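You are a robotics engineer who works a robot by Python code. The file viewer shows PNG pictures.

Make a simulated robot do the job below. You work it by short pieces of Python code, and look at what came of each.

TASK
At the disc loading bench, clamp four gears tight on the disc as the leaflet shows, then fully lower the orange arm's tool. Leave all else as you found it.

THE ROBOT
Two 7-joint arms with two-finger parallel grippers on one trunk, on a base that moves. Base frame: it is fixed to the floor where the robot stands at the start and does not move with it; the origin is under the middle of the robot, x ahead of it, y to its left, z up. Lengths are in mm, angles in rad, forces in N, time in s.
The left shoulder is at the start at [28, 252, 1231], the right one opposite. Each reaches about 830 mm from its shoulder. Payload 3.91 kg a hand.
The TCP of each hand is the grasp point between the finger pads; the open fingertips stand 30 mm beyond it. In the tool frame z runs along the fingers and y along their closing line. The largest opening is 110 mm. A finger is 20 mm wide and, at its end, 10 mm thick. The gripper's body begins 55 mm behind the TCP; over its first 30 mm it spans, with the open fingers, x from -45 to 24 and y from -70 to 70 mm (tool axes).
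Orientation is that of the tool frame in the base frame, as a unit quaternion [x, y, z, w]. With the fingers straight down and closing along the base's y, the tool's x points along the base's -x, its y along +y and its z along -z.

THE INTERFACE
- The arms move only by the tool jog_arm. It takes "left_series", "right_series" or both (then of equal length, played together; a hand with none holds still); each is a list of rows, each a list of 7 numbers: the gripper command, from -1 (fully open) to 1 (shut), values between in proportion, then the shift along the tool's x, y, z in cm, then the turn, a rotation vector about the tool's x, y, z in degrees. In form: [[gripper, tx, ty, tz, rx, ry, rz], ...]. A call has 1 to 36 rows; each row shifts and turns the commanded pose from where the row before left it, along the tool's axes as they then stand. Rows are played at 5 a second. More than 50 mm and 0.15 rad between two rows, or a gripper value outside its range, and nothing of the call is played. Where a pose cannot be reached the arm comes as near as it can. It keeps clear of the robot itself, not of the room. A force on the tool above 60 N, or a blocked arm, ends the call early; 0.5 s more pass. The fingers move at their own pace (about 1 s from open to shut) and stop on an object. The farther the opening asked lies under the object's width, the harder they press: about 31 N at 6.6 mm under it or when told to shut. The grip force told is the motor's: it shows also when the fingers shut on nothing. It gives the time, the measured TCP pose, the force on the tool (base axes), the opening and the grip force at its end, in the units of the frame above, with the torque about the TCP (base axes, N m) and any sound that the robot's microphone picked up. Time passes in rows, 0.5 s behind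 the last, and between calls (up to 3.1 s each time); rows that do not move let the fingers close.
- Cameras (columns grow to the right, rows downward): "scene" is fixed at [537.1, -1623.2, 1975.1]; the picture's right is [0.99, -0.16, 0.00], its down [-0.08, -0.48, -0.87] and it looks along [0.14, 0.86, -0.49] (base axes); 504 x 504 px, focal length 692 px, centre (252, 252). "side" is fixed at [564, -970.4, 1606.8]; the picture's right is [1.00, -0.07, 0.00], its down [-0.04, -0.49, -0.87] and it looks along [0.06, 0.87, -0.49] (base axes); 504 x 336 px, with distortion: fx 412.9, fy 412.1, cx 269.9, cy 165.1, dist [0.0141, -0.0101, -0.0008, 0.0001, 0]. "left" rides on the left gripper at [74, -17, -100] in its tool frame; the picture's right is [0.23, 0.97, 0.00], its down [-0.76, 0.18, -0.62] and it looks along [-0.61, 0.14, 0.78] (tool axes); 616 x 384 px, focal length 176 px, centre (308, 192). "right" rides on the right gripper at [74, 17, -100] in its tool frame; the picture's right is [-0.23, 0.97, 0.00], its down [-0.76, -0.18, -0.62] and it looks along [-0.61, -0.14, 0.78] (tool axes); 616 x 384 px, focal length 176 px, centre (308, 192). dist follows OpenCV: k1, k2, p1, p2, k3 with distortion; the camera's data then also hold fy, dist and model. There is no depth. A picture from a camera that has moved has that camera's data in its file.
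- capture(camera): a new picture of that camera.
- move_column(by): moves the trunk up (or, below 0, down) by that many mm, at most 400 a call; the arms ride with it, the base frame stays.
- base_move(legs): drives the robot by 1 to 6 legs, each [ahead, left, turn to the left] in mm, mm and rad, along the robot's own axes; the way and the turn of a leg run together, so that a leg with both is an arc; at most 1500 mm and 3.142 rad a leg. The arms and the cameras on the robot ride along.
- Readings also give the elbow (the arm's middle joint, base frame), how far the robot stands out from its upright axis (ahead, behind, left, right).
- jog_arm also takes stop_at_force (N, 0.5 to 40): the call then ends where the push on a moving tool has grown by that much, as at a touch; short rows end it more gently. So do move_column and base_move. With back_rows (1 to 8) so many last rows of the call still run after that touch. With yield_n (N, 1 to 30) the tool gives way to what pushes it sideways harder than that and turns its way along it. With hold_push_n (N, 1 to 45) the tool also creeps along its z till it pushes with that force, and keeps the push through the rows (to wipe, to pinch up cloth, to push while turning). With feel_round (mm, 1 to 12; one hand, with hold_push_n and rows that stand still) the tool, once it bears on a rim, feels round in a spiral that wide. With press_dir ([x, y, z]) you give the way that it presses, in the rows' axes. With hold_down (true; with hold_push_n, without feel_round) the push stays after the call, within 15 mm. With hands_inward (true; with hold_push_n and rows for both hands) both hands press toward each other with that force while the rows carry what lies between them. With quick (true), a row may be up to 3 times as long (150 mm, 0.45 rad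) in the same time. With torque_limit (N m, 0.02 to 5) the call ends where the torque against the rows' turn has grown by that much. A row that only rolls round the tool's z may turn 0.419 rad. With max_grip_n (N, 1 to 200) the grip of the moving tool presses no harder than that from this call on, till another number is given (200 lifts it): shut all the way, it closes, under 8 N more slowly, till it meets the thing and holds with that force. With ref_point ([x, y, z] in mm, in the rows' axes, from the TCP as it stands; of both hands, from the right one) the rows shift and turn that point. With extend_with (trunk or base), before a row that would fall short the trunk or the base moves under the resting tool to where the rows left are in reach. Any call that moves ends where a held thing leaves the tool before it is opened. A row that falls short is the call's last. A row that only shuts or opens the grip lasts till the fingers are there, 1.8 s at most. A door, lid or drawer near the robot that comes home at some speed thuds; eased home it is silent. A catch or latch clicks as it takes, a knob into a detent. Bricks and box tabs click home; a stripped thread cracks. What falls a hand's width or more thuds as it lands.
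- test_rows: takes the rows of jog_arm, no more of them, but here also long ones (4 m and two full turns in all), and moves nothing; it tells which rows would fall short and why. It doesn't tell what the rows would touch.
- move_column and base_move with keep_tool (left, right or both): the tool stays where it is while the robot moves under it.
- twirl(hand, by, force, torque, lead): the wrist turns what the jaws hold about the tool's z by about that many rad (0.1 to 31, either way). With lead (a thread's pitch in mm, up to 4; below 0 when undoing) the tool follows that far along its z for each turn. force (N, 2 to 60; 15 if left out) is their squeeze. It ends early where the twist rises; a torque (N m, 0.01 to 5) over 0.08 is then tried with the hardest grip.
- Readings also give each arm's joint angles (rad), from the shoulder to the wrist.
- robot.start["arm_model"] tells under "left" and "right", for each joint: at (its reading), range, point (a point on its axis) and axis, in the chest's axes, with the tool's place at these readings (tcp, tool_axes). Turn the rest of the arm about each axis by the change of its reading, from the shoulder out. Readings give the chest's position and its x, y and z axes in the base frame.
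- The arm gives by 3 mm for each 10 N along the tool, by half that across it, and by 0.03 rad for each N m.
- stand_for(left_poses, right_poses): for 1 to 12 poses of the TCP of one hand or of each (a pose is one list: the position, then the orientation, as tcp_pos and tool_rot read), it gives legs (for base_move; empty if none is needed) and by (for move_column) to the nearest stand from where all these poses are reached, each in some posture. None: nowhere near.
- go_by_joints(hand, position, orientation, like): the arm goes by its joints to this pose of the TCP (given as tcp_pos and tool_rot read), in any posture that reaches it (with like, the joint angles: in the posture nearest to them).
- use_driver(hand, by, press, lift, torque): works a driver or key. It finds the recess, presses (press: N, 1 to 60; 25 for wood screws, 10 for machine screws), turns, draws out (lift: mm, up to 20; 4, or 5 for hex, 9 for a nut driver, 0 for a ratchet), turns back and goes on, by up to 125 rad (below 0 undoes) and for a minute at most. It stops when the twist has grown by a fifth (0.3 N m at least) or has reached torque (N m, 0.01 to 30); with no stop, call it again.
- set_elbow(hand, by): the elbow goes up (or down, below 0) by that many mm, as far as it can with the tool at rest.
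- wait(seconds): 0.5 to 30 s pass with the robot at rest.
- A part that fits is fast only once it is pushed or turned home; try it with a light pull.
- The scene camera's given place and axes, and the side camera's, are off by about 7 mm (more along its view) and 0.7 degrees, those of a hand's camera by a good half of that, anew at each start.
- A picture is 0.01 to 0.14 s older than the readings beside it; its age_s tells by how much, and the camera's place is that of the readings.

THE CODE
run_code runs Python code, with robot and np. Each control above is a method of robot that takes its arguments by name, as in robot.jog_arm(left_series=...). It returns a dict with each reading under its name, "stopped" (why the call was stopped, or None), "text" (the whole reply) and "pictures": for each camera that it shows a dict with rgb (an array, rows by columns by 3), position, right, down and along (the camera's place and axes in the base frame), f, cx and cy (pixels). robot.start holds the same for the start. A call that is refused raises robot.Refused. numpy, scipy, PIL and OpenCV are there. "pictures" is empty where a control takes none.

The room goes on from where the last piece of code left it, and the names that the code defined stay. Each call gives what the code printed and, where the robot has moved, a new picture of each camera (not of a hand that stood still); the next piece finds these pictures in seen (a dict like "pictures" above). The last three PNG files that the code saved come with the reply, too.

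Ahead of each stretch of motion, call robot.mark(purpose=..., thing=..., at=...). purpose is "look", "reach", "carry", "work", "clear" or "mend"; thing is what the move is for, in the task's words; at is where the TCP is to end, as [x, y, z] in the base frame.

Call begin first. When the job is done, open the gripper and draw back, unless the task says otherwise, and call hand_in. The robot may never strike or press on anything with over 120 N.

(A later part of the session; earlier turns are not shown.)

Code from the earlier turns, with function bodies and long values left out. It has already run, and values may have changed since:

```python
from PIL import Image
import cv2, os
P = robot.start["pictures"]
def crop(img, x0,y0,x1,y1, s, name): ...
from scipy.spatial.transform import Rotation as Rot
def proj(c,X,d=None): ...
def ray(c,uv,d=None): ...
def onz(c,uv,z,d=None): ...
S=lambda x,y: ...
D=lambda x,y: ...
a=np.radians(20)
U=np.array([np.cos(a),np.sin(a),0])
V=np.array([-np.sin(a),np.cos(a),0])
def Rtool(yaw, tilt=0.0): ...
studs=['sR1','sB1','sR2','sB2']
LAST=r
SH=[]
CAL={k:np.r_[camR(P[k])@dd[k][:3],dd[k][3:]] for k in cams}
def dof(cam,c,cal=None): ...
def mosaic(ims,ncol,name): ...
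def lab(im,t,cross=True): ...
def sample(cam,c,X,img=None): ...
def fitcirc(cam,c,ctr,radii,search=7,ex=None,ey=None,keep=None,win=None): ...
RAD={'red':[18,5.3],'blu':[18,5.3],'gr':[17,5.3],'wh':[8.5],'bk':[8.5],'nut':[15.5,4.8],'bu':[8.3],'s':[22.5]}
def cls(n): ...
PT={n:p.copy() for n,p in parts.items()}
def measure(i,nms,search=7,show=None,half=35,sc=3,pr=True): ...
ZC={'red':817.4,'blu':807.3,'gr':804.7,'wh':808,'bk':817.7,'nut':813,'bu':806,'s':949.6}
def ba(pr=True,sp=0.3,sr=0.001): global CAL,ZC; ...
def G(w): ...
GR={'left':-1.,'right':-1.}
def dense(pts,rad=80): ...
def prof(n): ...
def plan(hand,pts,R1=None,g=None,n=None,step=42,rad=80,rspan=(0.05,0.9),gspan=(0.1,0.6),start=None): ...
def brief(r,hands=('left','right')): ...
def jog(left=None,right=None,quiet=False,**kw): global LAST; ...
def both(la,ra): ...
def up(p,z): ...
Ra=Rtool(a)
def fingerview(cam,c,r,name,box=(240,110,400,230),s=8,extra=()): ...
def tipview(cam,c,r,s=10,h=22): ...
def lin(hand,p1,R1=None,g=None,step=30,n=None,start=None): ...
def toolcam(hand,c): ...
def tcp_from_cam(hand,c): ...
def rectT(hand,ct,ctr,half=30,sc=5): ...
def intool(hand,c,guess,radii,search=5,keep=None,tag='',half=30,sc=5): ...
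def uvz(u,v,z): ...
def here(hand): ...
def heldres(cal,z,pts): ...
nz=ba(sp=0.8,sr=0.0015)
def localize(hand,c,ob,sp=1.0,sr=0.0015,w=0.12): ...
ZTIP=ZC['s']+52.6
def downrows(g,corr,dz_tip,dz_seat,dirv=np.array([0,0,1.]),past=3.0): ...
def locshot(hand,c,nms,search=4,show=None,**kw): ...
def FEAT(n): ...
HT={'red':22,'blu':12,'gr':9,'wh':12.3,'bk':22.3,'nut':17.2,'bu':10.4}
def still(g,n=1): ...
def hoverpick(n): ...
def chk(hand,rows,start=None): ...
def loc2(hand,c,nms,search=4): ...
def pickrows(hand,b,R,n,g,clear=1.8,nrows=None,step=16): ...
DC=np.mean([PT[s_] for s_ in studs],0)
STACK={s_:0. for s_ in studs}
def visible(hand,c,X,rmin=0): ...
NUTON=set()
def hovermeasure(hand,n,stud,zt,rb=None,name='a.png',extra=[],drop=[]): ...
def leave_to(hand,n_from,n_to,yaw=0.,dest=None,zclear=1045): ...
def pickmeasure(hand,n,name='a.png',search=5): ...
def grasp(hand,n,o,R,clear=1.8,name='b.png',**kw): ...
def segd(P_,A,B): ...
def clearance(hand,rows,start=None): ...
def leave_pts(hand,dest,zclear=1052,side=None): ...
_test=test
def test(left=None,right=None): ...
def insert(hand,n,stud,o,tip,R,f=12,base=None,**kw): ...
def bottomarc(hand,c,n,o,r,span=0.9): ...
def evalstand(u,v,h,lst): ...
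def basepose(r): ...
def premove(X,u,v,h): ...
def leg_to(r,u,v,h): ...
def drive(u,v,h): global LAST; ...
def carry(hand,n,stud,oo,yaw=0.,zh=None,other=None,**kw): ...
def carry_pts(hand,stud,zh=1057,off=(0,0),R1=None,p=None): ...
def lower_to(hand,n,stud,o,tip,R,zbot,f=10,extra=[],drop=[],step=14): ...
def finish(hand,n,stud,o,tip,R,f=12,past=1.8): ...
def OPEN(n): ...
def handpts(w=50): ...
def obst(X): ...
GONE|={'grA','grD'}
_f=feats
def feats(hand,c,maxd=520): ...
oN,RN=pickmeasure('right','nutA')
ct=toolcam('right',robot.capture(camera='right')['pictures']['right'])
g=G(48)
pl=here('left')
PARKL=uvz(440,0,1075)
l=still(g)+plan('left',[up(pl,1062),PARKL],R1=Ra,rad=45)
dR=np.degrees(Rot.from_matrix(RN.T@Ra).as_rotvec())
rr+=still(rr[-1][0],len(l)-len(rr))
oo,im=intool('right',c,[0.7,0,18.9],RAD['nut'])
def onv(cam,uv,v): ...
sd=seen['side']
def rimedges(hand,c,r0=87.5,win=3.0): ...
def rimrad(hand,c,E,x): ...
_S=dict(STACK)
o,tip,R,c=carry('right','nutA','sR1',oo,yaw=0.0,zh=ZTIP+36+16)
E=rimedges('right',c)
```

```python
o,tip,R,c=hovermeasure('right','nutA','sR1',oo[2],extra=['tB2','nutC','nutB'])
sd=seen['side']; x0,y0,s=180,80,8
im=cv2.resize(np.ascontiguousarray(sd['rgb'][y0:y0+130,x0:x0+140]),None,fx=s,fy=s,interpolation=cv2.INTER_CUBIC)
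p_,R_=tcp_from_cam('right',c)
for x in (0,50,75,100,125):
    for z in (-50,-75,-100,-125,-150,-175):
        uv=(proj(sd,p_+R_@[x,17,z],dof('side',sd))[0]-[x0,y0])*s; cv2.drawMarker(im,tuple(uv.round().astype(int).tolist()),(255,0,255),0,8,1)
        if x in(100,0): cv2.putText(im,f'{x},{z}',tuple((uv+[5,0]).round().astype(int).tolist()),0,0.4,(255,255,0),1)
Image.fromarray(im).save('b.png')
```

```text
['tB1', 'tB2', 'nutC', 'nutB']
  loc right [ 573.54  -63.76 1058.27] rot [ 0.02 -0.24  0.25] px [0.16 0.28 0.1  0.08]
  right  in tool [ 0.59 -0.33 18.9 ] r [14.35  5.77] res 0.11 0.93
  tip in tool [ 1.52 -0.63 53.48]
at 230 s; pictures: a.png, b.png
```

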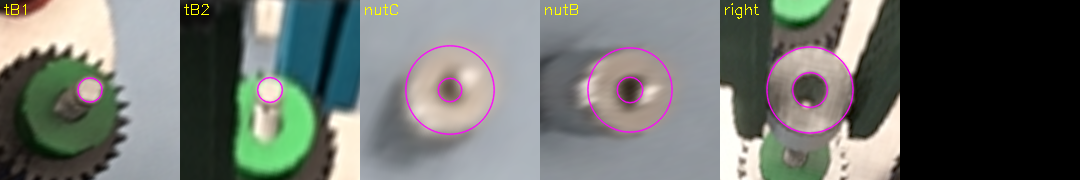

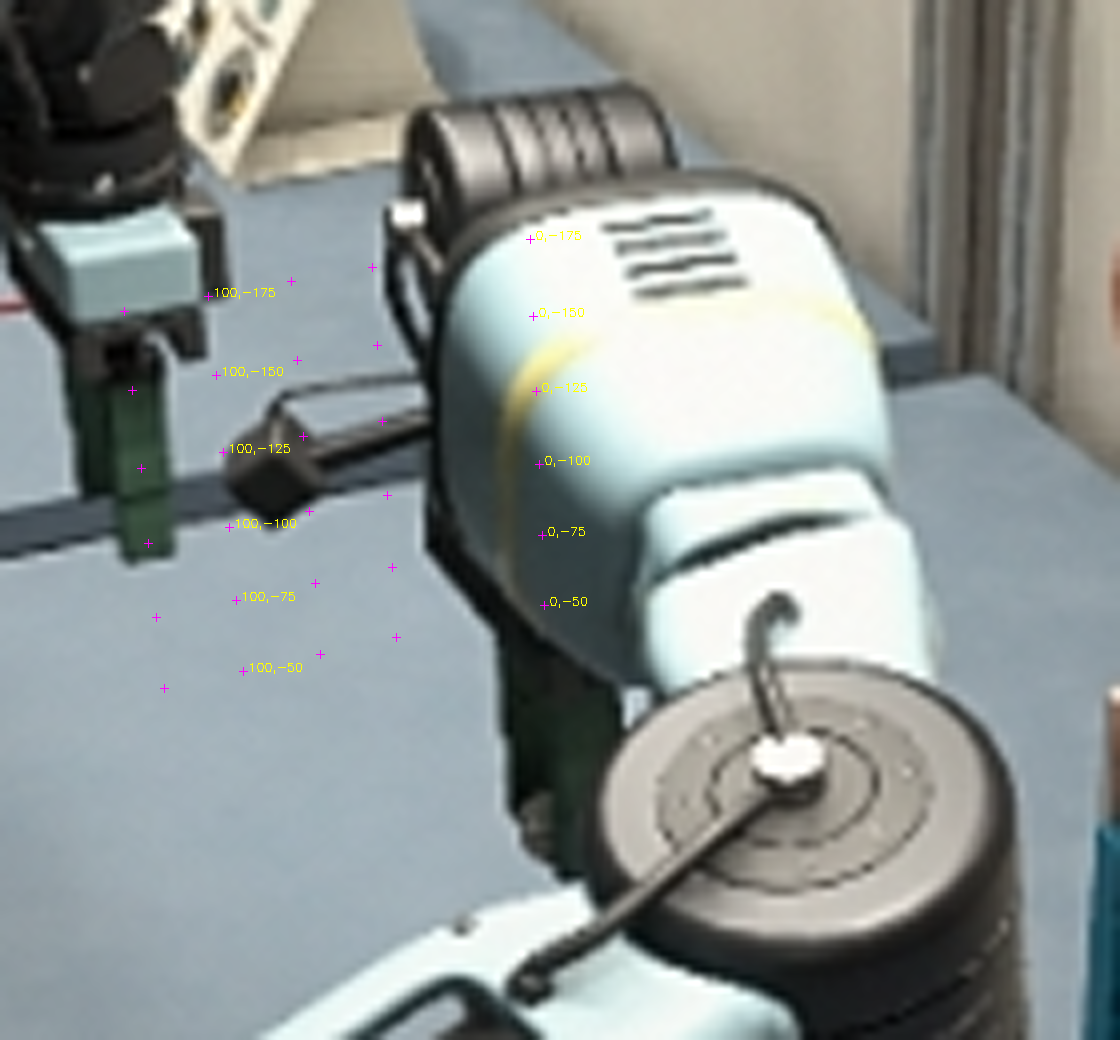

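```python
AX=np.array([1.1,-0.35])
def nut_down(stud,o,tip,R,yaw,gap=3.0,**kw):
    zb=o[2]+16.6
    R1=Rtool(a+yaw)
    # where the tool's own axis must end, seen from the present tool
    tgt=R@(tip-np.r_[AX,0]) - R1@np.r_[o[:2]-AX,zb+gap]
    p0=here('right'); R0=R
    rows=plan('right',[p0+tgt],R1=R1,step=8,rspan=(0.0,0.9),start=(p0,R0))
    robot.mark(purpose="carry",thing="knurled nut",at=up(PT[stud],ZTIP+zb).tolist())
    jog(right=rows+still(1))
    return hovermeasure('right','nutA',stud,o[2],**kw)
o1,tip1,R1_,c=nut_down('sR1',o,tip,R,1.0,extra=['nutC','nutB'])
```

```text
t 232.5 stopped None
  right [ 572.9  -65.3 1042.6] rot [-0.16  0.21 57.25] F [0.2, 0.7, -1.6] M [0.02, -0.06, 0.07] w 28.7 gf 31.1 q [ 2.2   0.01 -1.41  1.36 -1.46  1.76 -2.64] elb [ 626. -362. 1172.]
  > right joints allow a turn about the tool's z of: [5.76, -0.349]
['nutC', 'tB1', 'tR2', 'nutC', 'nutB']
  loc right [ 572.42  -63.13 1043.14] rot [-0.18  0.22 57.2 ] px [0.04 0.03 0.17 0.04]
  right  in tool [ 0.72 -0.34 18.9 ] r [14.23  5.83] res 0.1 0.98
  tip in tool [ 1.47 -0.54 38.37]
at 233 s; pictures: scene, right, side, a.png
```

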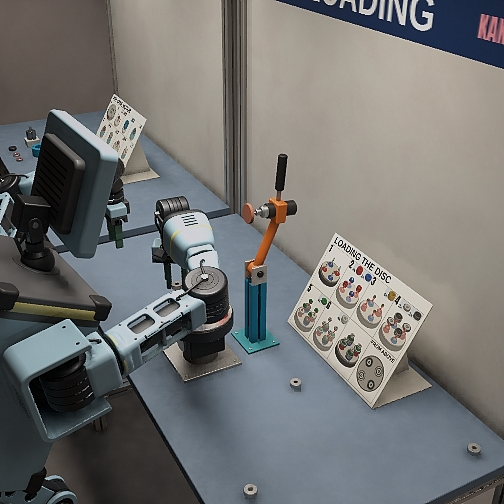

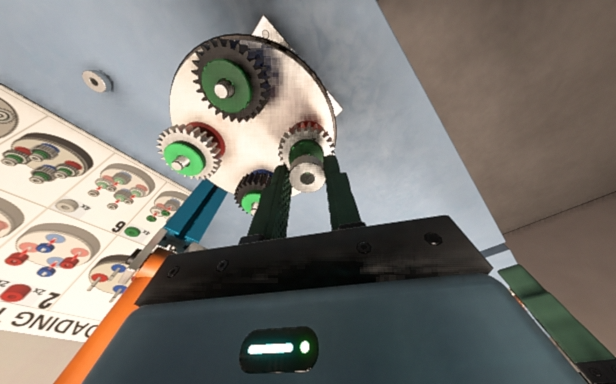

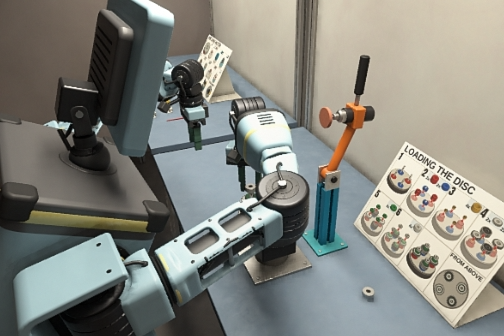

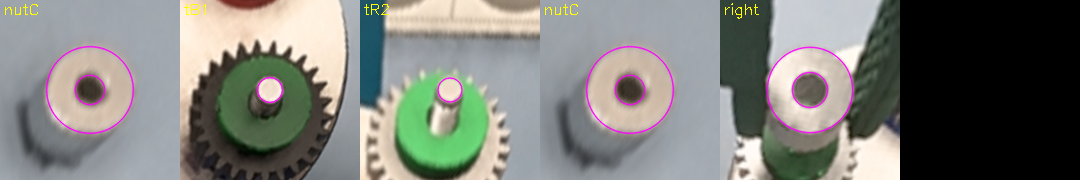

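```python
robot.mark(purpose="work",thing="knurled nut",at=up(PT['sR1'],1039).tolist())
r=jog(right=[[1,0.05,-0.015,0.15,0,0,0]]+still(1,5),hold_push_n=5)
c=robot.capture(camera='right')['pictures']['right']
p1,R1_,ims=loc2('right',c,['nutC','tB1','tR2']); print(R1_.T@(up(PT['sR1'],ZTIP)-p1), R1_.T@LAST['right_wrist_force'])
o2,im=intool('right',c,[0.7,0,18.9],RAD['nut'])
crop(c['rgb'],250,120,370,240,6,'b.png')
```

```text
t 233.9 stopped None
  right [ 573.7  -65.  1036. ] rot [-0.16  0.21 57.18] F [-0.1, 1.0, 4.5] M [-0.05, 0.0, -0.03] w 28.7 gf 30.8 q [ 2.19  0.02 -1.42  1.36 -1.47  1.75 -2.64] elb [ 629. -364. 1171.]
  > right joints allow a turn about the tool's z of: [5.934, -0.349]
  loc right [ 572.67  -63.69 1035.62] rot [-0.24  0.2  57.1 ] px [0.15 0.01 0.16]
[ 1.011 -0.142 30.844] [-0.929  0.32  -4.505]
  right  in tool [ 0.74 -0.36 18.9 ] r [14.24  5.81] res 0.1 0.98
at 234 s; pictures: scene, right, side, b.png
```

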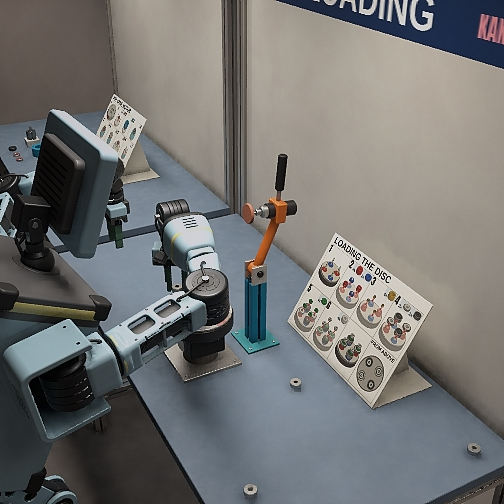

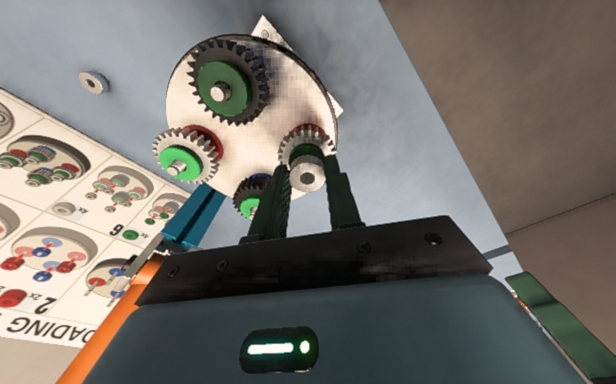

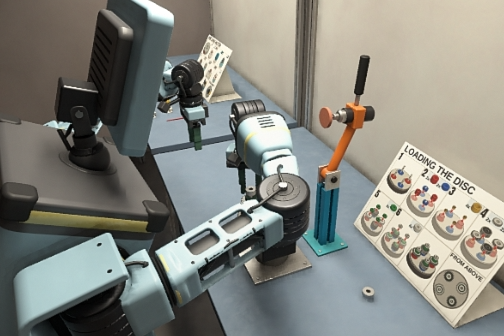

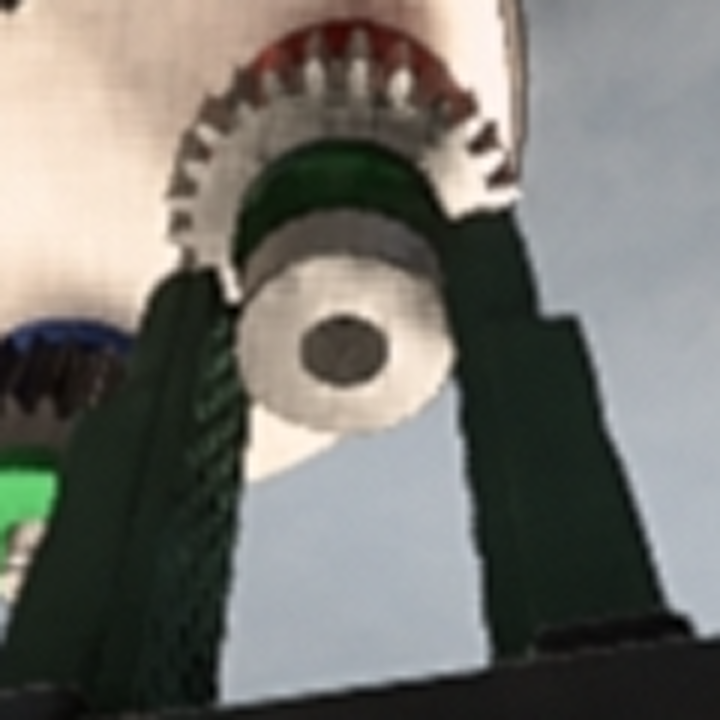

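```python
rows=[[1,0,0,0,0,0,d] for d in [10,18]+[23.5]*10+[18,10]]
print(sum(x[6] for x in rows))
if test(right=rows):
    robot.mark(purpose="work",thing="knurled nut",at=up(PT['sR1'],1030).tolist())
    r=jog(right=rows,hold_push_n=5,torque_limit=0.4)
    c=robot.capture(camera='right')['pictures']['right']
    print(tcp_from_cam('right',c)[0])
    o2,im=intool('right',c,[0.7,0,18.9],RAD['nut'])
    crop(c['rgb'],250,120,370,240,6,'b.png')
```

```text
291.0
  clearance {'post': 130, 'arm': 124, 'tool': 74, 'disc': 138, 'leaf': 351, 'stacks': 78}
test: every row is in reach
t 237.9 stopped None
  right [ 573.8  -66.  1034. ] rot [  0.3   -0.09 126.28] F [1.6, 1.6, 3.5] M [0.15, -0.15, 0.0] w 28.7 gf 30.8 q [ 2.33  0.03 -1.61  1.37 -1.3   1.59  2.41] elb [ 624. -371. 1208.]
  > right joints allow a turn about the tool's z of: [0.873, -5.411]
[ 573.862  -64.84  1033.902]
  right  in tool [ 0.74 -0.34 18.9 ] r [14.15  5.75] res 0.1 0.97
at 238 s; pictures: scene, right, side, b.png
```

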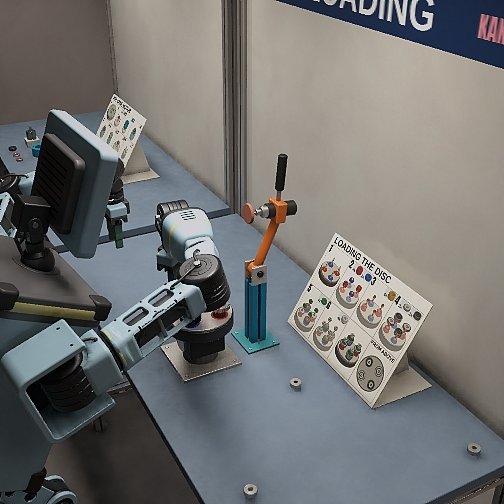

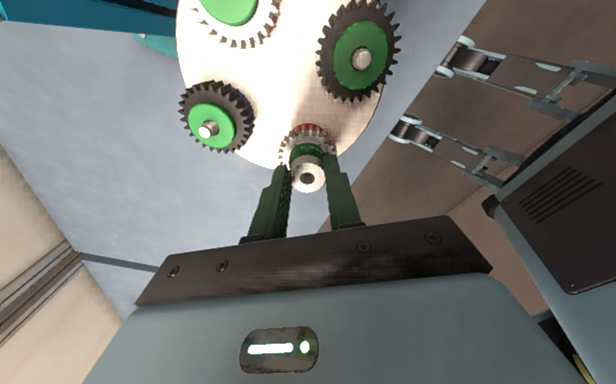

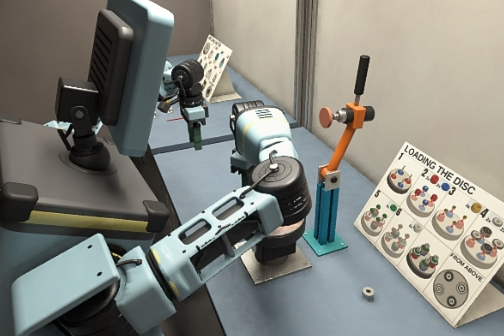

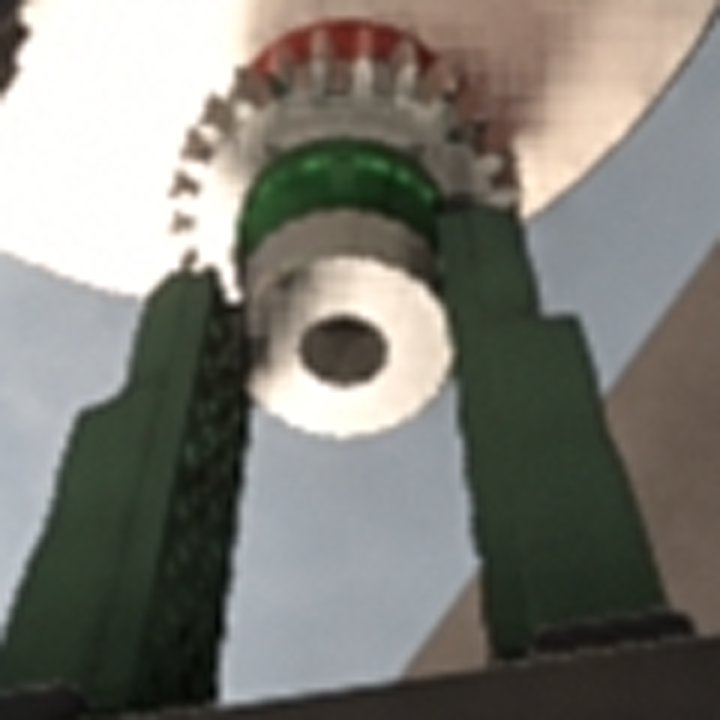

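```python
p2,R2,ims=loc2('right',c,['tB1','tB2']); print(R2.T@(up(PT['sR1'],ZTIP)-p2), R2.T@LAST['right_wrist_force'],R2.T@LAST['right_moment'])
mosaic(ims,2,'a.png')
```

```text
loc right [ 571.74  -64.54 1034.48] rot [  0.25  -0.11 126.24] px [0.02 0.07]
[ 0.966 -0.151 29.695] [ 0.428 -2.223 -3.499] [ 0.208  0.041 -0.001]
at 238 s; pictures: a.png
```

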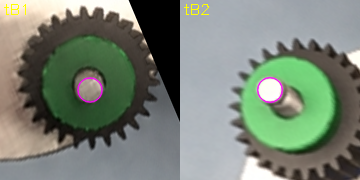

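```python
robot.mark(purpose="work",thing="knurled nut",at=up(PT['sR1'],1029).tolist())
r=robot.twirl(hand='right',by=31,force=15,torque=0.6,lead=1.5); LAST=r; brief(r,['right'])
c=robot.capture(camera='right')['pictures']['right']; crop(c['rgb'],250,120,370,240,6,'b.png')
```

```text
t 303.1 stopped None
  right [ 574.1  -64.9 1030.6] rot [-0.22 -0.96 96.15] F [-0.3, 0.7, 0.2] M [0.01, -0.02, 0.0] w 45.1 gf 0.0 q [ 2.21  0.02 -1.46  1.39 -1.46  1.7   2.97] elb [ 629. -365. 1174.]
  > fingers rolled: 19.373
  > strokes: 7
at 303 s; pictures: scene, right, side, b.png
```

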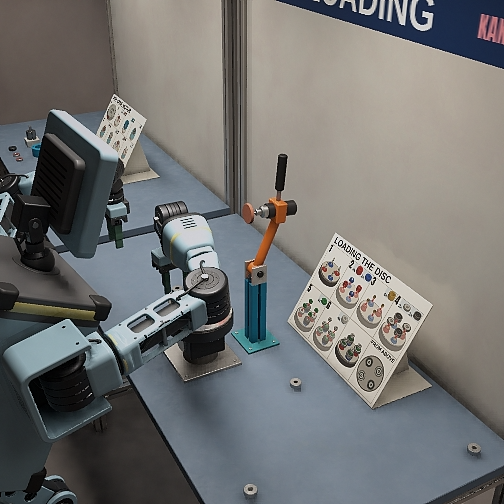

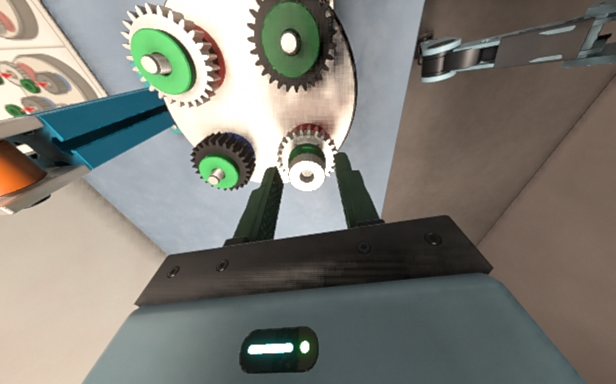

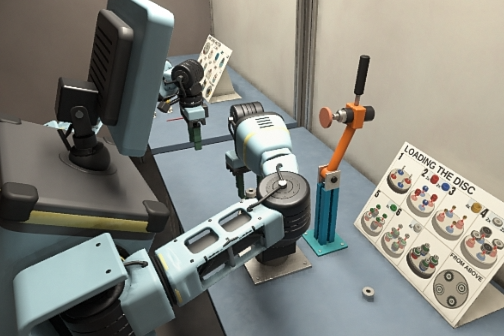

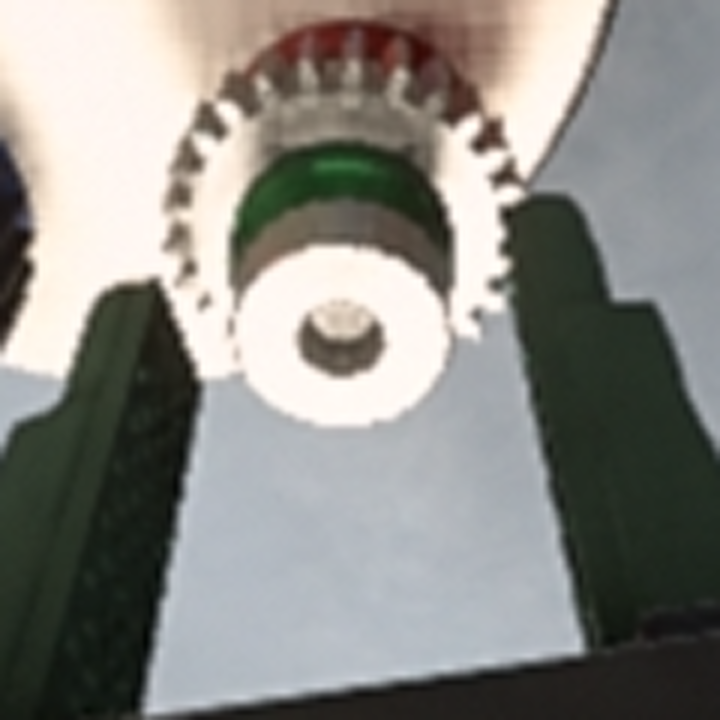

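```python
import time
print(LAST['text'][-700:])
p2,R2,ims=loc2('right',c,['tB1','tB2','tR2']); tT=R2.T@(up(PT['sR1'],ZTIP)-p2); print(tT)
def nuttop(hand,c,p,R,stud):
    o_,im=intool(hand,c,[1,0,p[2]-1010.5],RAD['nut'],search=4)
    ct=toolcam(hand,c); pc,v=ray(ct,proj(ct,o_,dof(hand,ct))[0],dof(hand,ct)); pc=p+R@pc; v=R@v
    t=(PT[stud][:2]-pc[:2])@v[:2]/(v[:2]@v[:2]); X=pc+t*v; print('  nut top z',X[2].round(2),'miss',(X-PT[stud])[:2].round(2)); return X[2]
nuttop('right',c,p2,R2,'sR1')
t0=time.time()
r=robot.twirl(hand='right',by=12,force=15,torque=0.6,lead=1.5); LAST=r; brief(r,['right']); print(time.time()-t0)
c=robot.capture(camera='right')['pictures']['right']; crop(c['rgb'],250,120,370,240,6,'b.png')
```

```text
 1.95, -1.326, 1.848, -2.386]
left_elbow: [131.2, 239.6, 1168.1]
right_tcp_pos: [574.1, -64.9, 1030.6]
right_tool_rot: [0.849, -0.529, 0.003, -0.007]
right_wrist_force: [-0.3, 0.7, 0.2]
right_mean force: [0.11, 0.05, -0.28]
right_moment: [0.01, -0.02, 0.0]
right_width: 45.1
right_gripper_force: 0.0
right_joint angles: [2.21, 0.024, -1.459, 1.386, -1.461, 1.705, 2.974]
right_elbow: [629.3, -364.9, 1174.2]
trunk travel left (down, up): [-385.0, 129.0]
robot x, y, heading: [167.1, -343.5, 0.479]
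stands out: [542.0, 296.0, 607.0, 310.0]
chest position: [214.0, -322.0, 1130.4]
chest axes: [[0.782, 0.4079, -0.4713], [-0.4625, 0.8866, 0.0], [0.4178, 0.2179, 0.882]]
fingers rolled: 19.373
strokes: 7
  loc right [ 571.13  -63.3  1030.97] rot [-0.23 -1.   96.1 ] px [0.08 0.08 0.1 ]
[ 2.095 -0.181 26.193]
  right  in tool [ 1.53 -0.54 20.47] r [14.42  5.86] res 0.12 1.0
  nut top z 1011.41 miss [0.11 0.02]
t 336.5 stopped it turns too hard, or the strokes slip, at about 0.44 N m
  right [ 573.3  -64.8 1029.8] rot [   0.49    0.36 -116.24] F [0.4, -0.4, -0.1] M [-0.01, 0.03, 0.02] w 44.7 gf 0.0 q [ 2.15  0.02 -1.39  1.38 -1.52  1.76  0.4 ] elb [ 630. -360. 1158.]
  > fingers rolled: 3.019
  > strokes: 4
  > stopped: it turns too hard, or the strokes slip, at about 0.44 N m
42.16437029838562
at 337 s; pictures: scene, right, side, b.png
```

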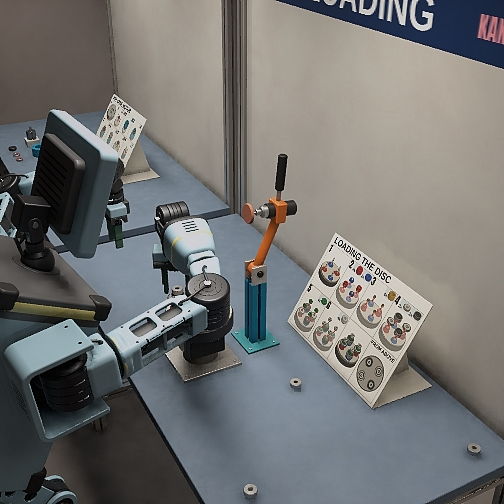

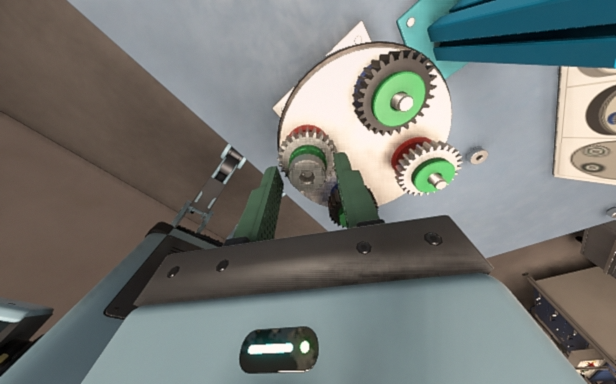

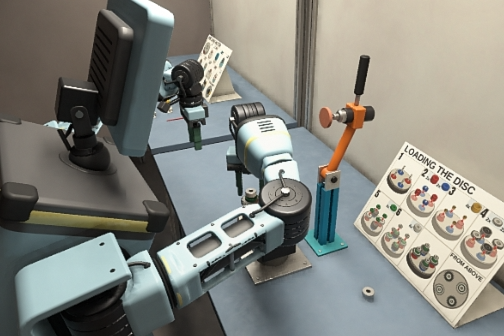

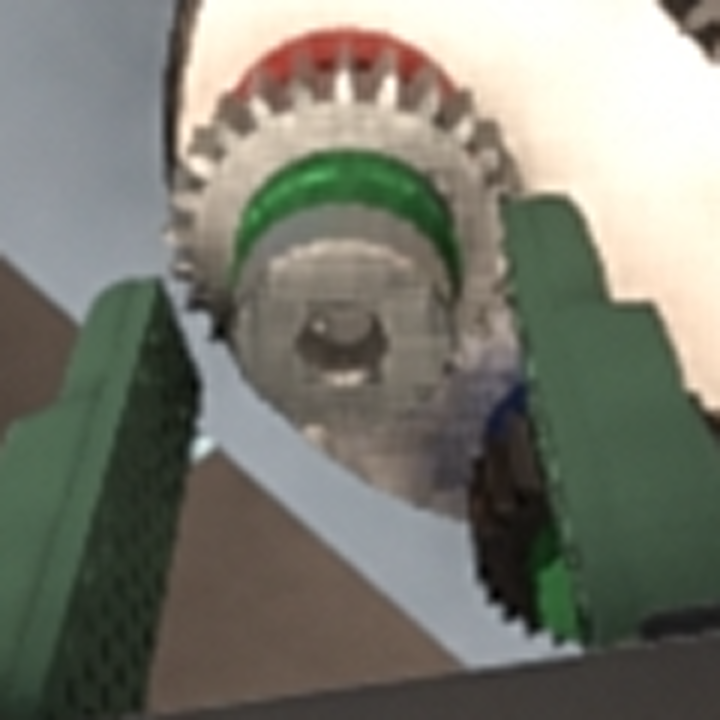

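```python
GR['right']=G(45)
robot.mark(purpose="work",thing="knurled nut",at=up(PT['sR1'],1029).tolist())
r=jog(right=still(1)+[[1,0,0,0,0,0,2.5]]*8,torque_limit=1.0,max_grip_n=200)
c=robot.capture(camera='right')['pictures']['right']; crop(c['rgb'],250,120,370,240,6,'b.png')
```

```text
t 339.1 stopped None
  right [ 572.3  -64.8 1029.1] rot [   0.65    0.56 -135.73] F [0.7, -0.4, 0.4] M [0.0, 0.01, 0.31] w 28.8 gf 31.1 q [ 2.16  0.02 -1.39  1.39 -1.52  1.76  0.74] elb [ 630. -365. 1160.]
  > right joints allow a turn about the tool's z of: [2.269, -3.665]
at 339 s; pictures: scene, right, side, b.png
```

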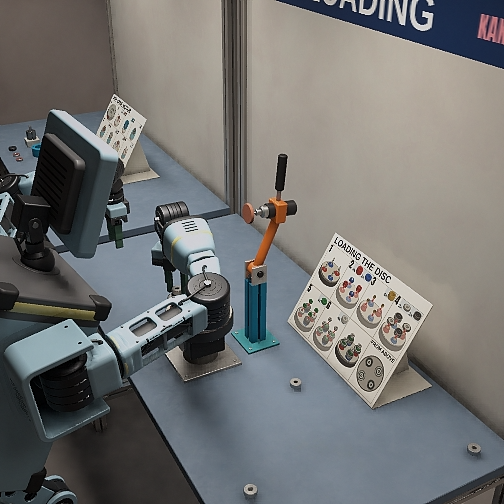

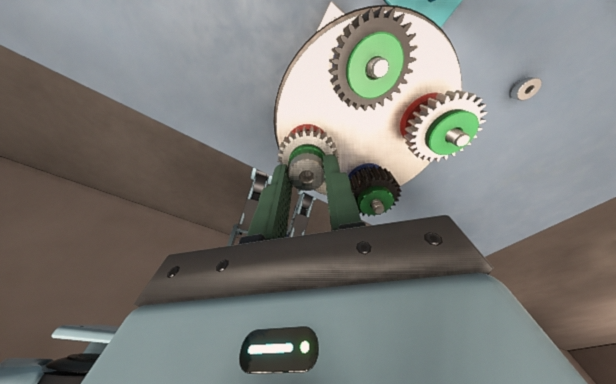

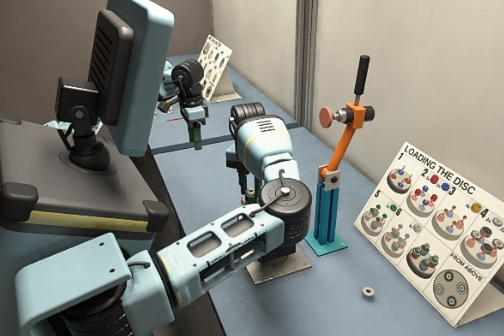

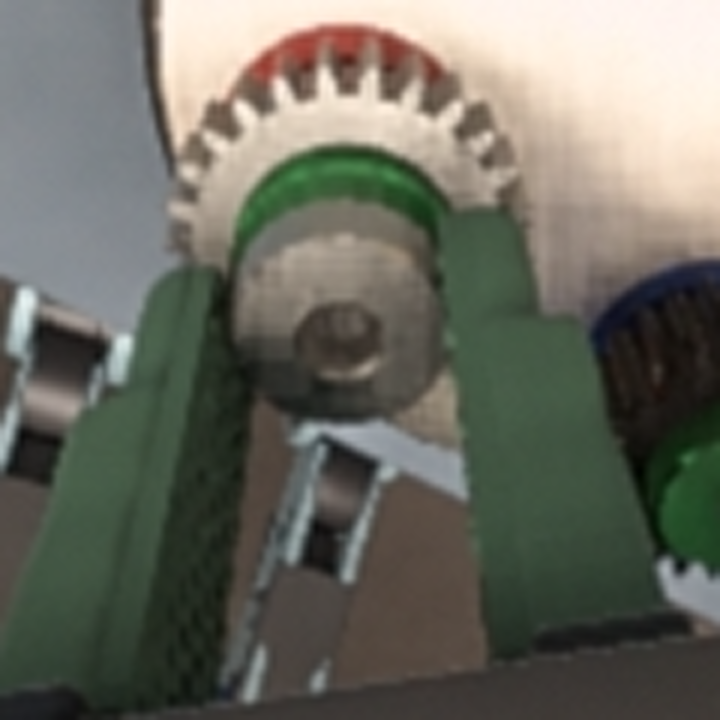

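```python
NUTON.add('sR1')
def leave_nut(n_to,yaw,dest=None):
    g=G(44); GR['right']=g; dest=hoverpick(n_to) if dest is None else dest
    rows=still(g)+plan('right',leave_pts('right',dest,1052),R1=Rtool(a+yaw),g=G(46),rad=45,rspan=(0.06,0.95))
    chk('right',rows)
    if not test(right=rows): return None
    robot.mark(purpose="reach",thing="knurled nut",at=up(PT[n_to],836).tolist())
    return jog(right=rows)
def nutgrasp(n,o,R,yaw):
    rr=pickrows('right',o-np.r_[AX,0],R,n,G(42),clear=5.5,nrows=5)
    dR=np.degrees(Rot.from_matrix(R.T@Rtool(a+yaw)).as_rotvec()); dR[2]=0
    for x in rr: x[4:7]=list(map(float,dR/len(rr)))
    robot.mark(purpose="reach",thing="knurled nut",at=up(PT[n],836).tolist())
    jog(right=rr+still(rr[-1][0]))
    o,R=pickmeasure('right',n); d=o[:2]-AX
    rows=([[G(38),float(0.7*d[0]/10),float(0.5*d[1]/10),0,0,0,0]]+still(G(34)) if abs(d[0])>0.8 else still(G(35)))+still(1)
    r=jog(right=rows); GONE.add(n)
    c=robot.capture(camera='right')['pictures']['right']
    oo,im=intool('right',c,[1,0,o[2]],RAD['nut']); mosaic([im],1,'b.png')
    return 26<r['right_width']<31,oo
if leave_nut('nutB',-0.6):
    o,R=pickmeasure('right','nutB')
    good,oo=nutgrasp('nutB',o,R,-0.6)
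```

```text
right [[516, -257, 1029], [516, -257, 1046], [513, -280, 1067], [508, -321, 1067], [502, -362, 1065], [497, -404, 1063], [492, -445, 1057], [487, -484, 1046], [482, -524, 1033], [477, -563, 1021], [472, -602, 1008], [467, -642, 995], [462, -681, 983], [457, -720, 970], [453, -758, 955], [450, -781, 921], [450, -783, 893], [450, -783, 880]]
  clearance {'post': 145, 'arm': 147, 'tool': 87, 'disc': 131, 'leaf': 359, 'stacks': 71}
test: every row is in reach
t 343.5 stopped None
  right [ 684.  -582.   878.9] rot [ -0.18   0.32 -35.17] F [-0.3, -0.3, -0.1] M [-0.01, -0.04, -0.01] w 44.8 gf 0.0 q [ 1.72  1.64 -1.43  2.19 -1.66  1.4  -1.83] elb [ 510. -830. 1122.]
  > right joints allow a turn about the tool's z of: [4.712, -1.047]
['nutB']
  loc right [ 685.92 -581.96  879.82] rot [  0.01   0.25 -35.12] px [0.03]
  right  in tool [-4.18  1.35 62.2 ] r [14.27  5.68] res 0.1 1.0
  model [-4.21  1.35 62.2 ]
t 344.9 stopped None
  right [ 689.1 -582.   834.8] rot [  0.11   0.02 -35.17] F [0.2, 0.1, 0.9] M [-0.01, 0.02, 0.01] w 41.4 gf 0.0 q [ 1.64  1.59 -1.48  2.14 -1.75  1.29 -1.82] elb [ 520. -823. 1114.]
  > right joints allow a turn about the tool's z of: [4.712, -1.047]
['nutB']
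  loc right [ 691.12 -581.44  835.49] rot [  0.08  -0.01 -35.16] px [0.03]
  right  in tool [ 0.97 -0.51 17.89] r [14.34  5.86] res 0.1 1.0
  model [ 0.94 -0.51 17.89]
t 345.9 stopped None
  right [ 689.2 -582.4  834. ] rot [  0.11   0.02 -35.17] F [0.5, 0.0, -0.5] M [0.02, 0.0, 0.01] w 28.5 gf 30.6 q [ 1.64  1.59 -1.48  2.14 -1.75  1.28 -1.82] elb [ 519. -825. 1116.]
  > right joints allow a turn about the tool's z of: [4.712, -1.047]
  right  in tool [ 1.04 -0.35 17.89] r [14.3   5.88] res 0.09 0.94
at 346 s; pictures: scene, right, side, a.png, b.png
```

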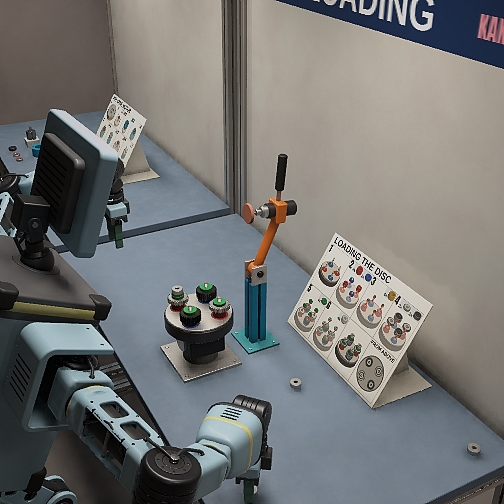

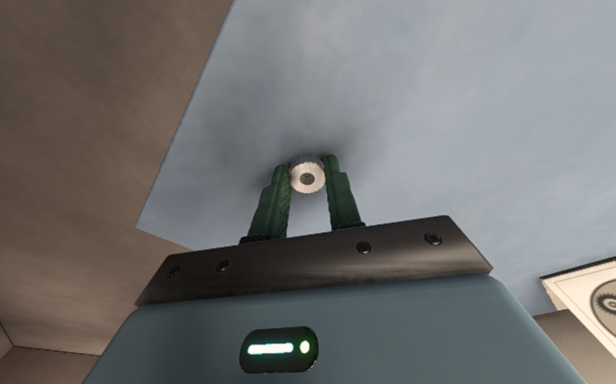

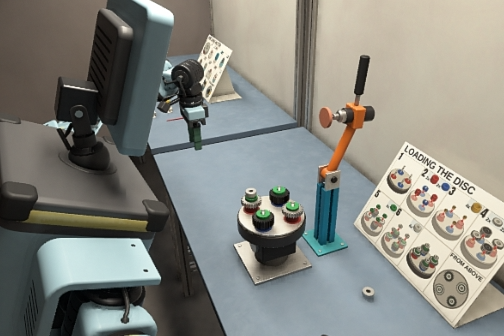

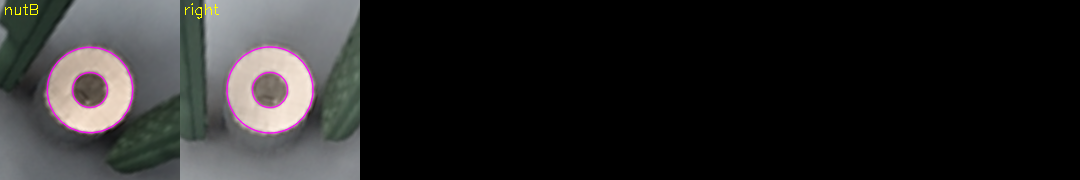

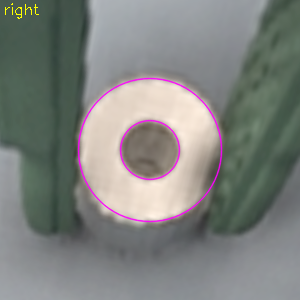

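```python
def FEAT(n):
    if n.startswith('t'): return up(PT['s'+n[1:]],ZTIP),[4.3]
    if n in('nR1','nB1','nR2','nB2'): return up(PT['s'+n[1:]],1010.7),RAD['nut']
    return PT[n],RAD[cls(n)]
def feats(hand,c,maxd=520):
    out=_f(hand,c,maxd)
    out+=['n'+s_[1:] for s_ in NUTON if visible(hand,c,up(PT[s_],1010.7),10) and np.linalg.norm((PT[s_]-c['position'])[:2])<200 and c['position'][2]>1080]
    return out
HT['nut']=16.6
def hoverpick(n): return up(PT[n],ZC[cls(n)]+62)
def pickmeasure(hand,n,name='a.png',search=5):
    c=robot.capture(camera=hand)['pictures'][hand]
    fs=[f for f in feats(hand,c,260) if f!=n and f in PT]+[n]; print(fs)
    p,R,ims=loc2(hand,c,fs,search=6)
    b=R.T@(PT[n]-p); o,im=intool(hand,c,b,RAD[cls(n)],sc=3,search=search); ims.append(im)
    print('  model',b.round(2)); mosaic(ims,6,name)
    return o,R
res_=carry('right','nutB','sB2',oo,yaw=0.8)
if res_:
    o,tip,R,c=res_
    if np.linalg.norm(tip[:2]-o[:2])<8: o1,tip1,R1_,c=nut_down('sB2',o,tip,R,0.8)
```

```text
right [[448, -783, 850], [450, -779, 881], [455, -758, 914], [464, -728, 939], [474, -694, 957], [484, -660, 974], [493, -625, 990], [503, -590, 1007], [513, -556, 1024], [523, -521, 1040], [533, -484, 1052], [544, -447, 1060], [555, -409, 1064], [566, -371, 1064], [576, -333, 1062], [587, -295, 1060], [595, -269, 1059], [598, -256, 1058]]
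  clearance {'post': 93, 'arm': 78, 'tool': 34, 'disc': 155, 'leaf': 306, 'stacks': 101}
test: every row is in reach
t 349.9 stopped None
  right [ 649.3  -37.3 1058.8] rot [-0.58 -0.1  46.08] F [-0.1, -0.4, -0.2] M [-0.03, -0.01, 0.04] w 28.5 gf 31.0 q [ 2.25 -0.09 -1.45  0.93 -1.49  1.77 -2.78] elb [ 604. -335. 1189.]
  > right joints allow a turn about the tool's z of: [5.76, -0.175]
['nutC', 'tR2', 'nR1']
  loc right [ 649.23  -35.45 1059.15] rot [-0.61 -0.02 46.11] px [0.05 0.12 0.04]
  right  in tool [ 1.02 -0.37 17.89] r [14.21  5.84] res 0.11 0.88
  tip in tool [ 1.27 -0.84 54.39]
t 351.2 stopped None
  right [ 649.2  -39.3 1042. ] rot [ 0.21  0.16 45.66] F [0.8, -0.3, -1.1] M [-0.03, -0.01, 0.0] w 28.5 gf 31.0 q [ 2.22 -0.07 -1.46  0.97 -1.5   1.74 -2.75] elb [ 609. -340. 1178.]
  > right joints allow a turn about the tool's z of: [5.76, -0.175]
['nutC', 'tR2', 'nR1']
  loc right [ 649.48  -36.6  1042.93] rot [ 0.2   0.06 45.55] px [0.09 0.14 0.04]
  right  in tool [ 1.06 -0.33 17.89] r [14.17  5.87] res 0.13 0.92
  tip in tool [ 0.75 -0.7  38.15]
at 351 s; pictures: scene, right, side, a.png
```

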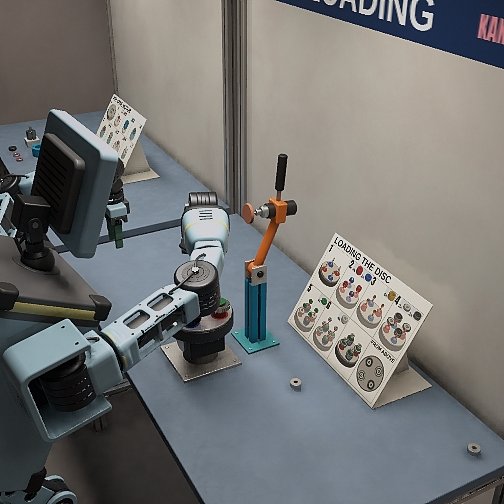

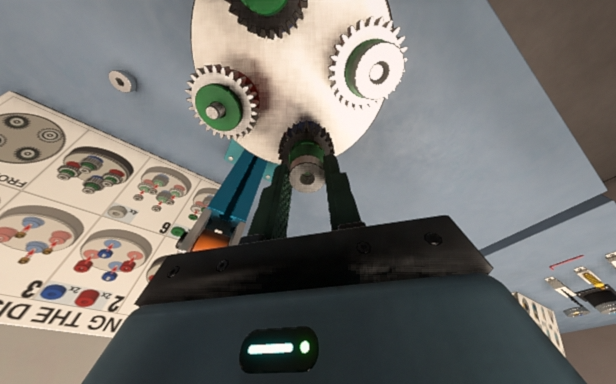

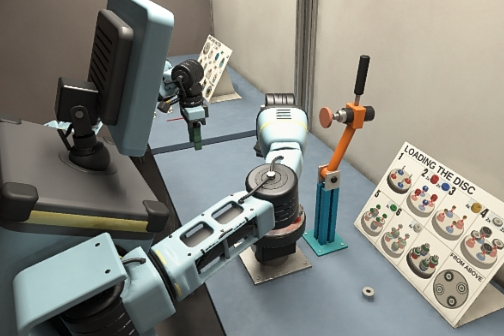

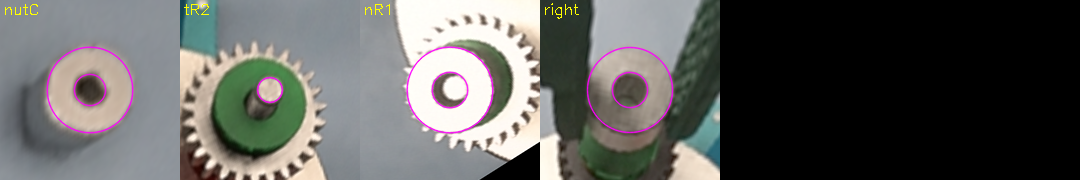

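```python
def sweepclear(p):
    pts=np.array([[x,y,z] for x,z in((70,-100),(88,-98),(102,-115),(88,-133),(82,-143),(50,-140)) for y in(-6,17,40)]+[[x,y,z] for x in(-45,24) for y in(-62,62) for z in(-55,-105)],float)
    th=np.linspace(0,2*np.pi,60); W=np.array([[701+t+30*np.sin(x)*0.1*-1*-1,-298+30*np.cos(x),1205+30*np.sin(x)] for x in th for t in(0,8)])
    best={}
    for yaw in np.linspace(0,2*np.pi,120):
        X=p+pts@Rtool(yaw).T; Q=np.c_[X@U,X@V,X[:,2]]
        d={'wheel':np.linalg.norm(Q[:,None]-W[None],axis=2).min(),'spindle':(segd(Q,[725,-298,1203],[840,-298,1192])-22).min(),'link':(segd(Q,[725,-298,1034],[783,-298,1170])-15).min(),'bracket':(segd(Q,[725,-298,900],[725,-298,1034])-42).min()}
        for k in d: best[k]=min(best.get(k,1e9),d[k])
    print({k:round(float(v)) for k,v in best.items()}); return min(best.values())
sweepclear(up(PT['sB2'],1036)); sweepclear(up(PT['sR2'],1036))
def nutpress(stud,o,tip):
    d=0.7*(tip[:2]-(o[:2]+AX)/2)
    robot.mark(purpose="work",thing="knurled nut",at=up(PT[stud],1035).tolist())
    r=jog(right=[[1,float(d[0]/10),float(d[1]/10),0.15,0,0,0]]+still(1,5),hold_push_n=5)
    return nutstate(stud,o)
def nutstate(stud,o,fs=None):
    c=robot.capture(camera='right')['pictures']['right']
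    fs=feats('right',c) if fs is None else fs
    fs=[f for f in fs if f[1:]!=stud[1:]]
    if fs: p,R,ims=loc2('right',c,fs); mosaic(ims,max(3,len(ims)),'a.png')
    else: p,R=tcp_from_cam('right',c)
    t=R.T@(up(PT[stud],ZTIP)-p); print('  ',fs,'tip in tool',t.round(2),'sunk',round(o[2]+16.6-t[2],2),'F',(R.T@LAST['right_wrist_force']).round(1),'M',(R.T@LAST['right_moment']).round(2))
    crop(c['rgb'],250,120,370,240,6,'b.png'); return o[2]+16.6-t[2]
sunk=nutpress('sB2',o1,tip1)
```

```text
{'wheel': 11, 'spindle': 27, 'link': 52, 'bracket': 39}
{'wheel': 12, 'spindle': 27, 'link': 52, 'bracket': 39}
t 352.6 stopped None
  right [ 649.7  -38.8 1035.1] rot [ 0.35  0.06 45.66] F [0.0, -1.3, 4.3] M [-0.07, -0.04, 0.03] w 28.5 gf 31.3 q [ 2.21 -0.07 -1.46  0.98 -1.5   1.73 -2.75] elb [ 613. -341. 1171.]
  > right joints allow a turn about the tool's z of: [5.76, -0.175]
  loc right [ 649.97  -36.41 1034.93] rot [ 0.16 -0.03 45.55] px [0.05 0.14 0.06]
   ['nutC', 'tR2', 'nR1'] tip in tool [ 1.13 -0.26 30.15] sunk 4.34 F [ 1.2 -0.5 -4.3] M [ 0.07  0.05 -0.03]
at 353 s; pictures: scene, right, side, a.png, b.png
```

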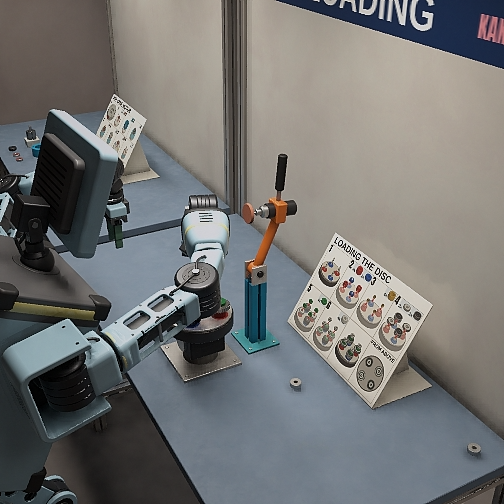

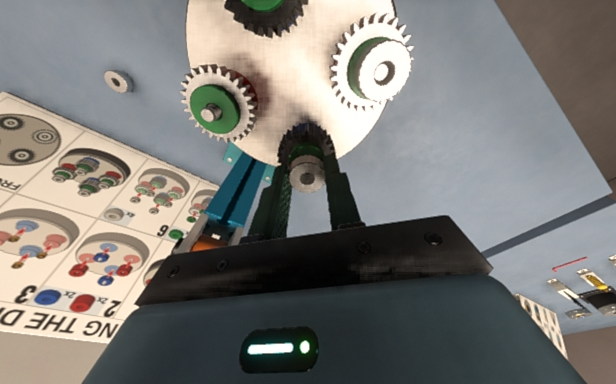

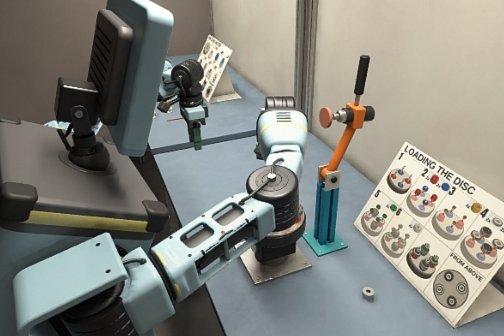

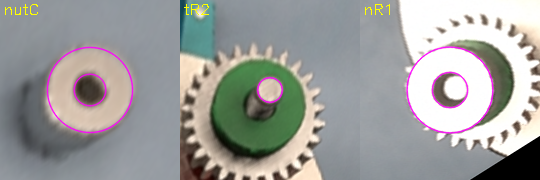

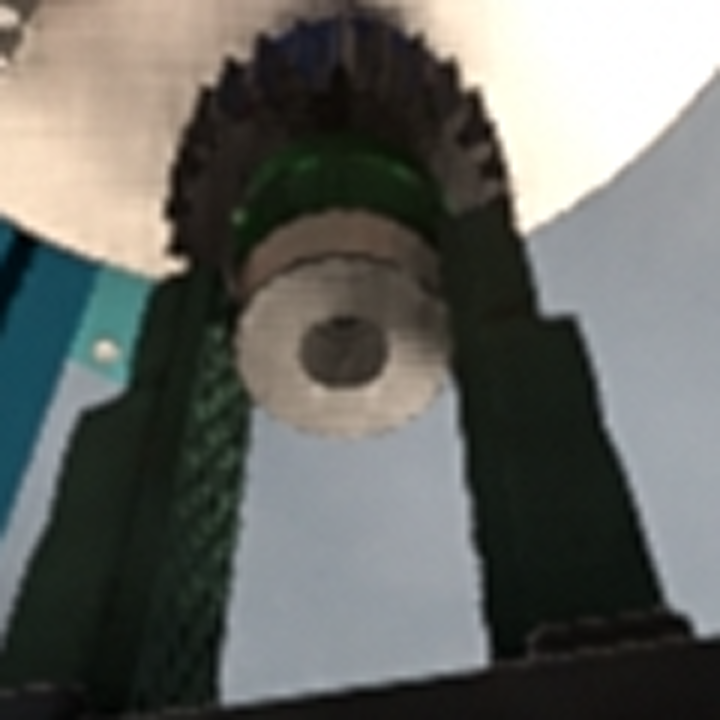

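```python
def rollrows(g,ang,mx=23.5):
    """ang in degrees, eased at both ends"""
    n=int(np.ceil((abs(ang)/mx)+1.4)); w=np.ones(n); w[[0,-1]]=0.42; w[[1,-2]]=np.minimum(w[[1,-2]],0.85) if n>4 else w[[1,-2]]
    while (abs(ang)*w/w.sum()).max()>23.9:
        n+=1; w=np.ones(n); w[[0,-1]]=0.42; w[[1,-2]]=0.85
    return [[float(g),0,0,0,0,0,float(x)] for x in ang*w/w.sum()]
def q7(): return LAST['right_joint angles'][6]
def first_turn(stud,o,mx=23.5):
    ang=np.degrees(2.8-q7()); rows=rollrows(1,ang,mx)
    if not _test(right=rows): return None
    robot.mark(purpose="work",thing="knurled nut",at=up(PT[stud],1029).tolist())
    q0=q7(); r=jog(right=rows,hold_push_n=5,torque_limit=0.4); print('  turned',round(q7()-q0,2))
    return q7()-q0
TURN=first_turn('sB2',o1,mx=17)
sunk=nutstate('sB2',o1)
```

```text
test: every row is in reach
t 357.3 stopped None
  right [ 651.2  -37.5 1033.9] rot [ 0.51 -0.68 87.66] F [2.0, 0.2, 3.6] M [-0.08, 0.19, 0.03] w 28.5 gf 31.0 q [ 2.27 -0.06 -1.58  0.99 -1.39  1.65  2.8 ] elb [ 610. -342. 1189.]
  > right joints allow a turn about the tool's z of: [0.175, -5.76]
  turned 5.55
  loc right [ 649.07  -36.6  1033.46] rot [ 0.49 -0.73 87.94] px [0.11 0.19]
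   ['tR2', 'nR1'] tip in tool [ 1.38 -0.15 28.67] sunk 5.82 F [ 0.4 -2.  -3.6] M [-0.21  0.02 -0.03]
at 357 s; pictures: scene, right, side, a.png, b.png
```

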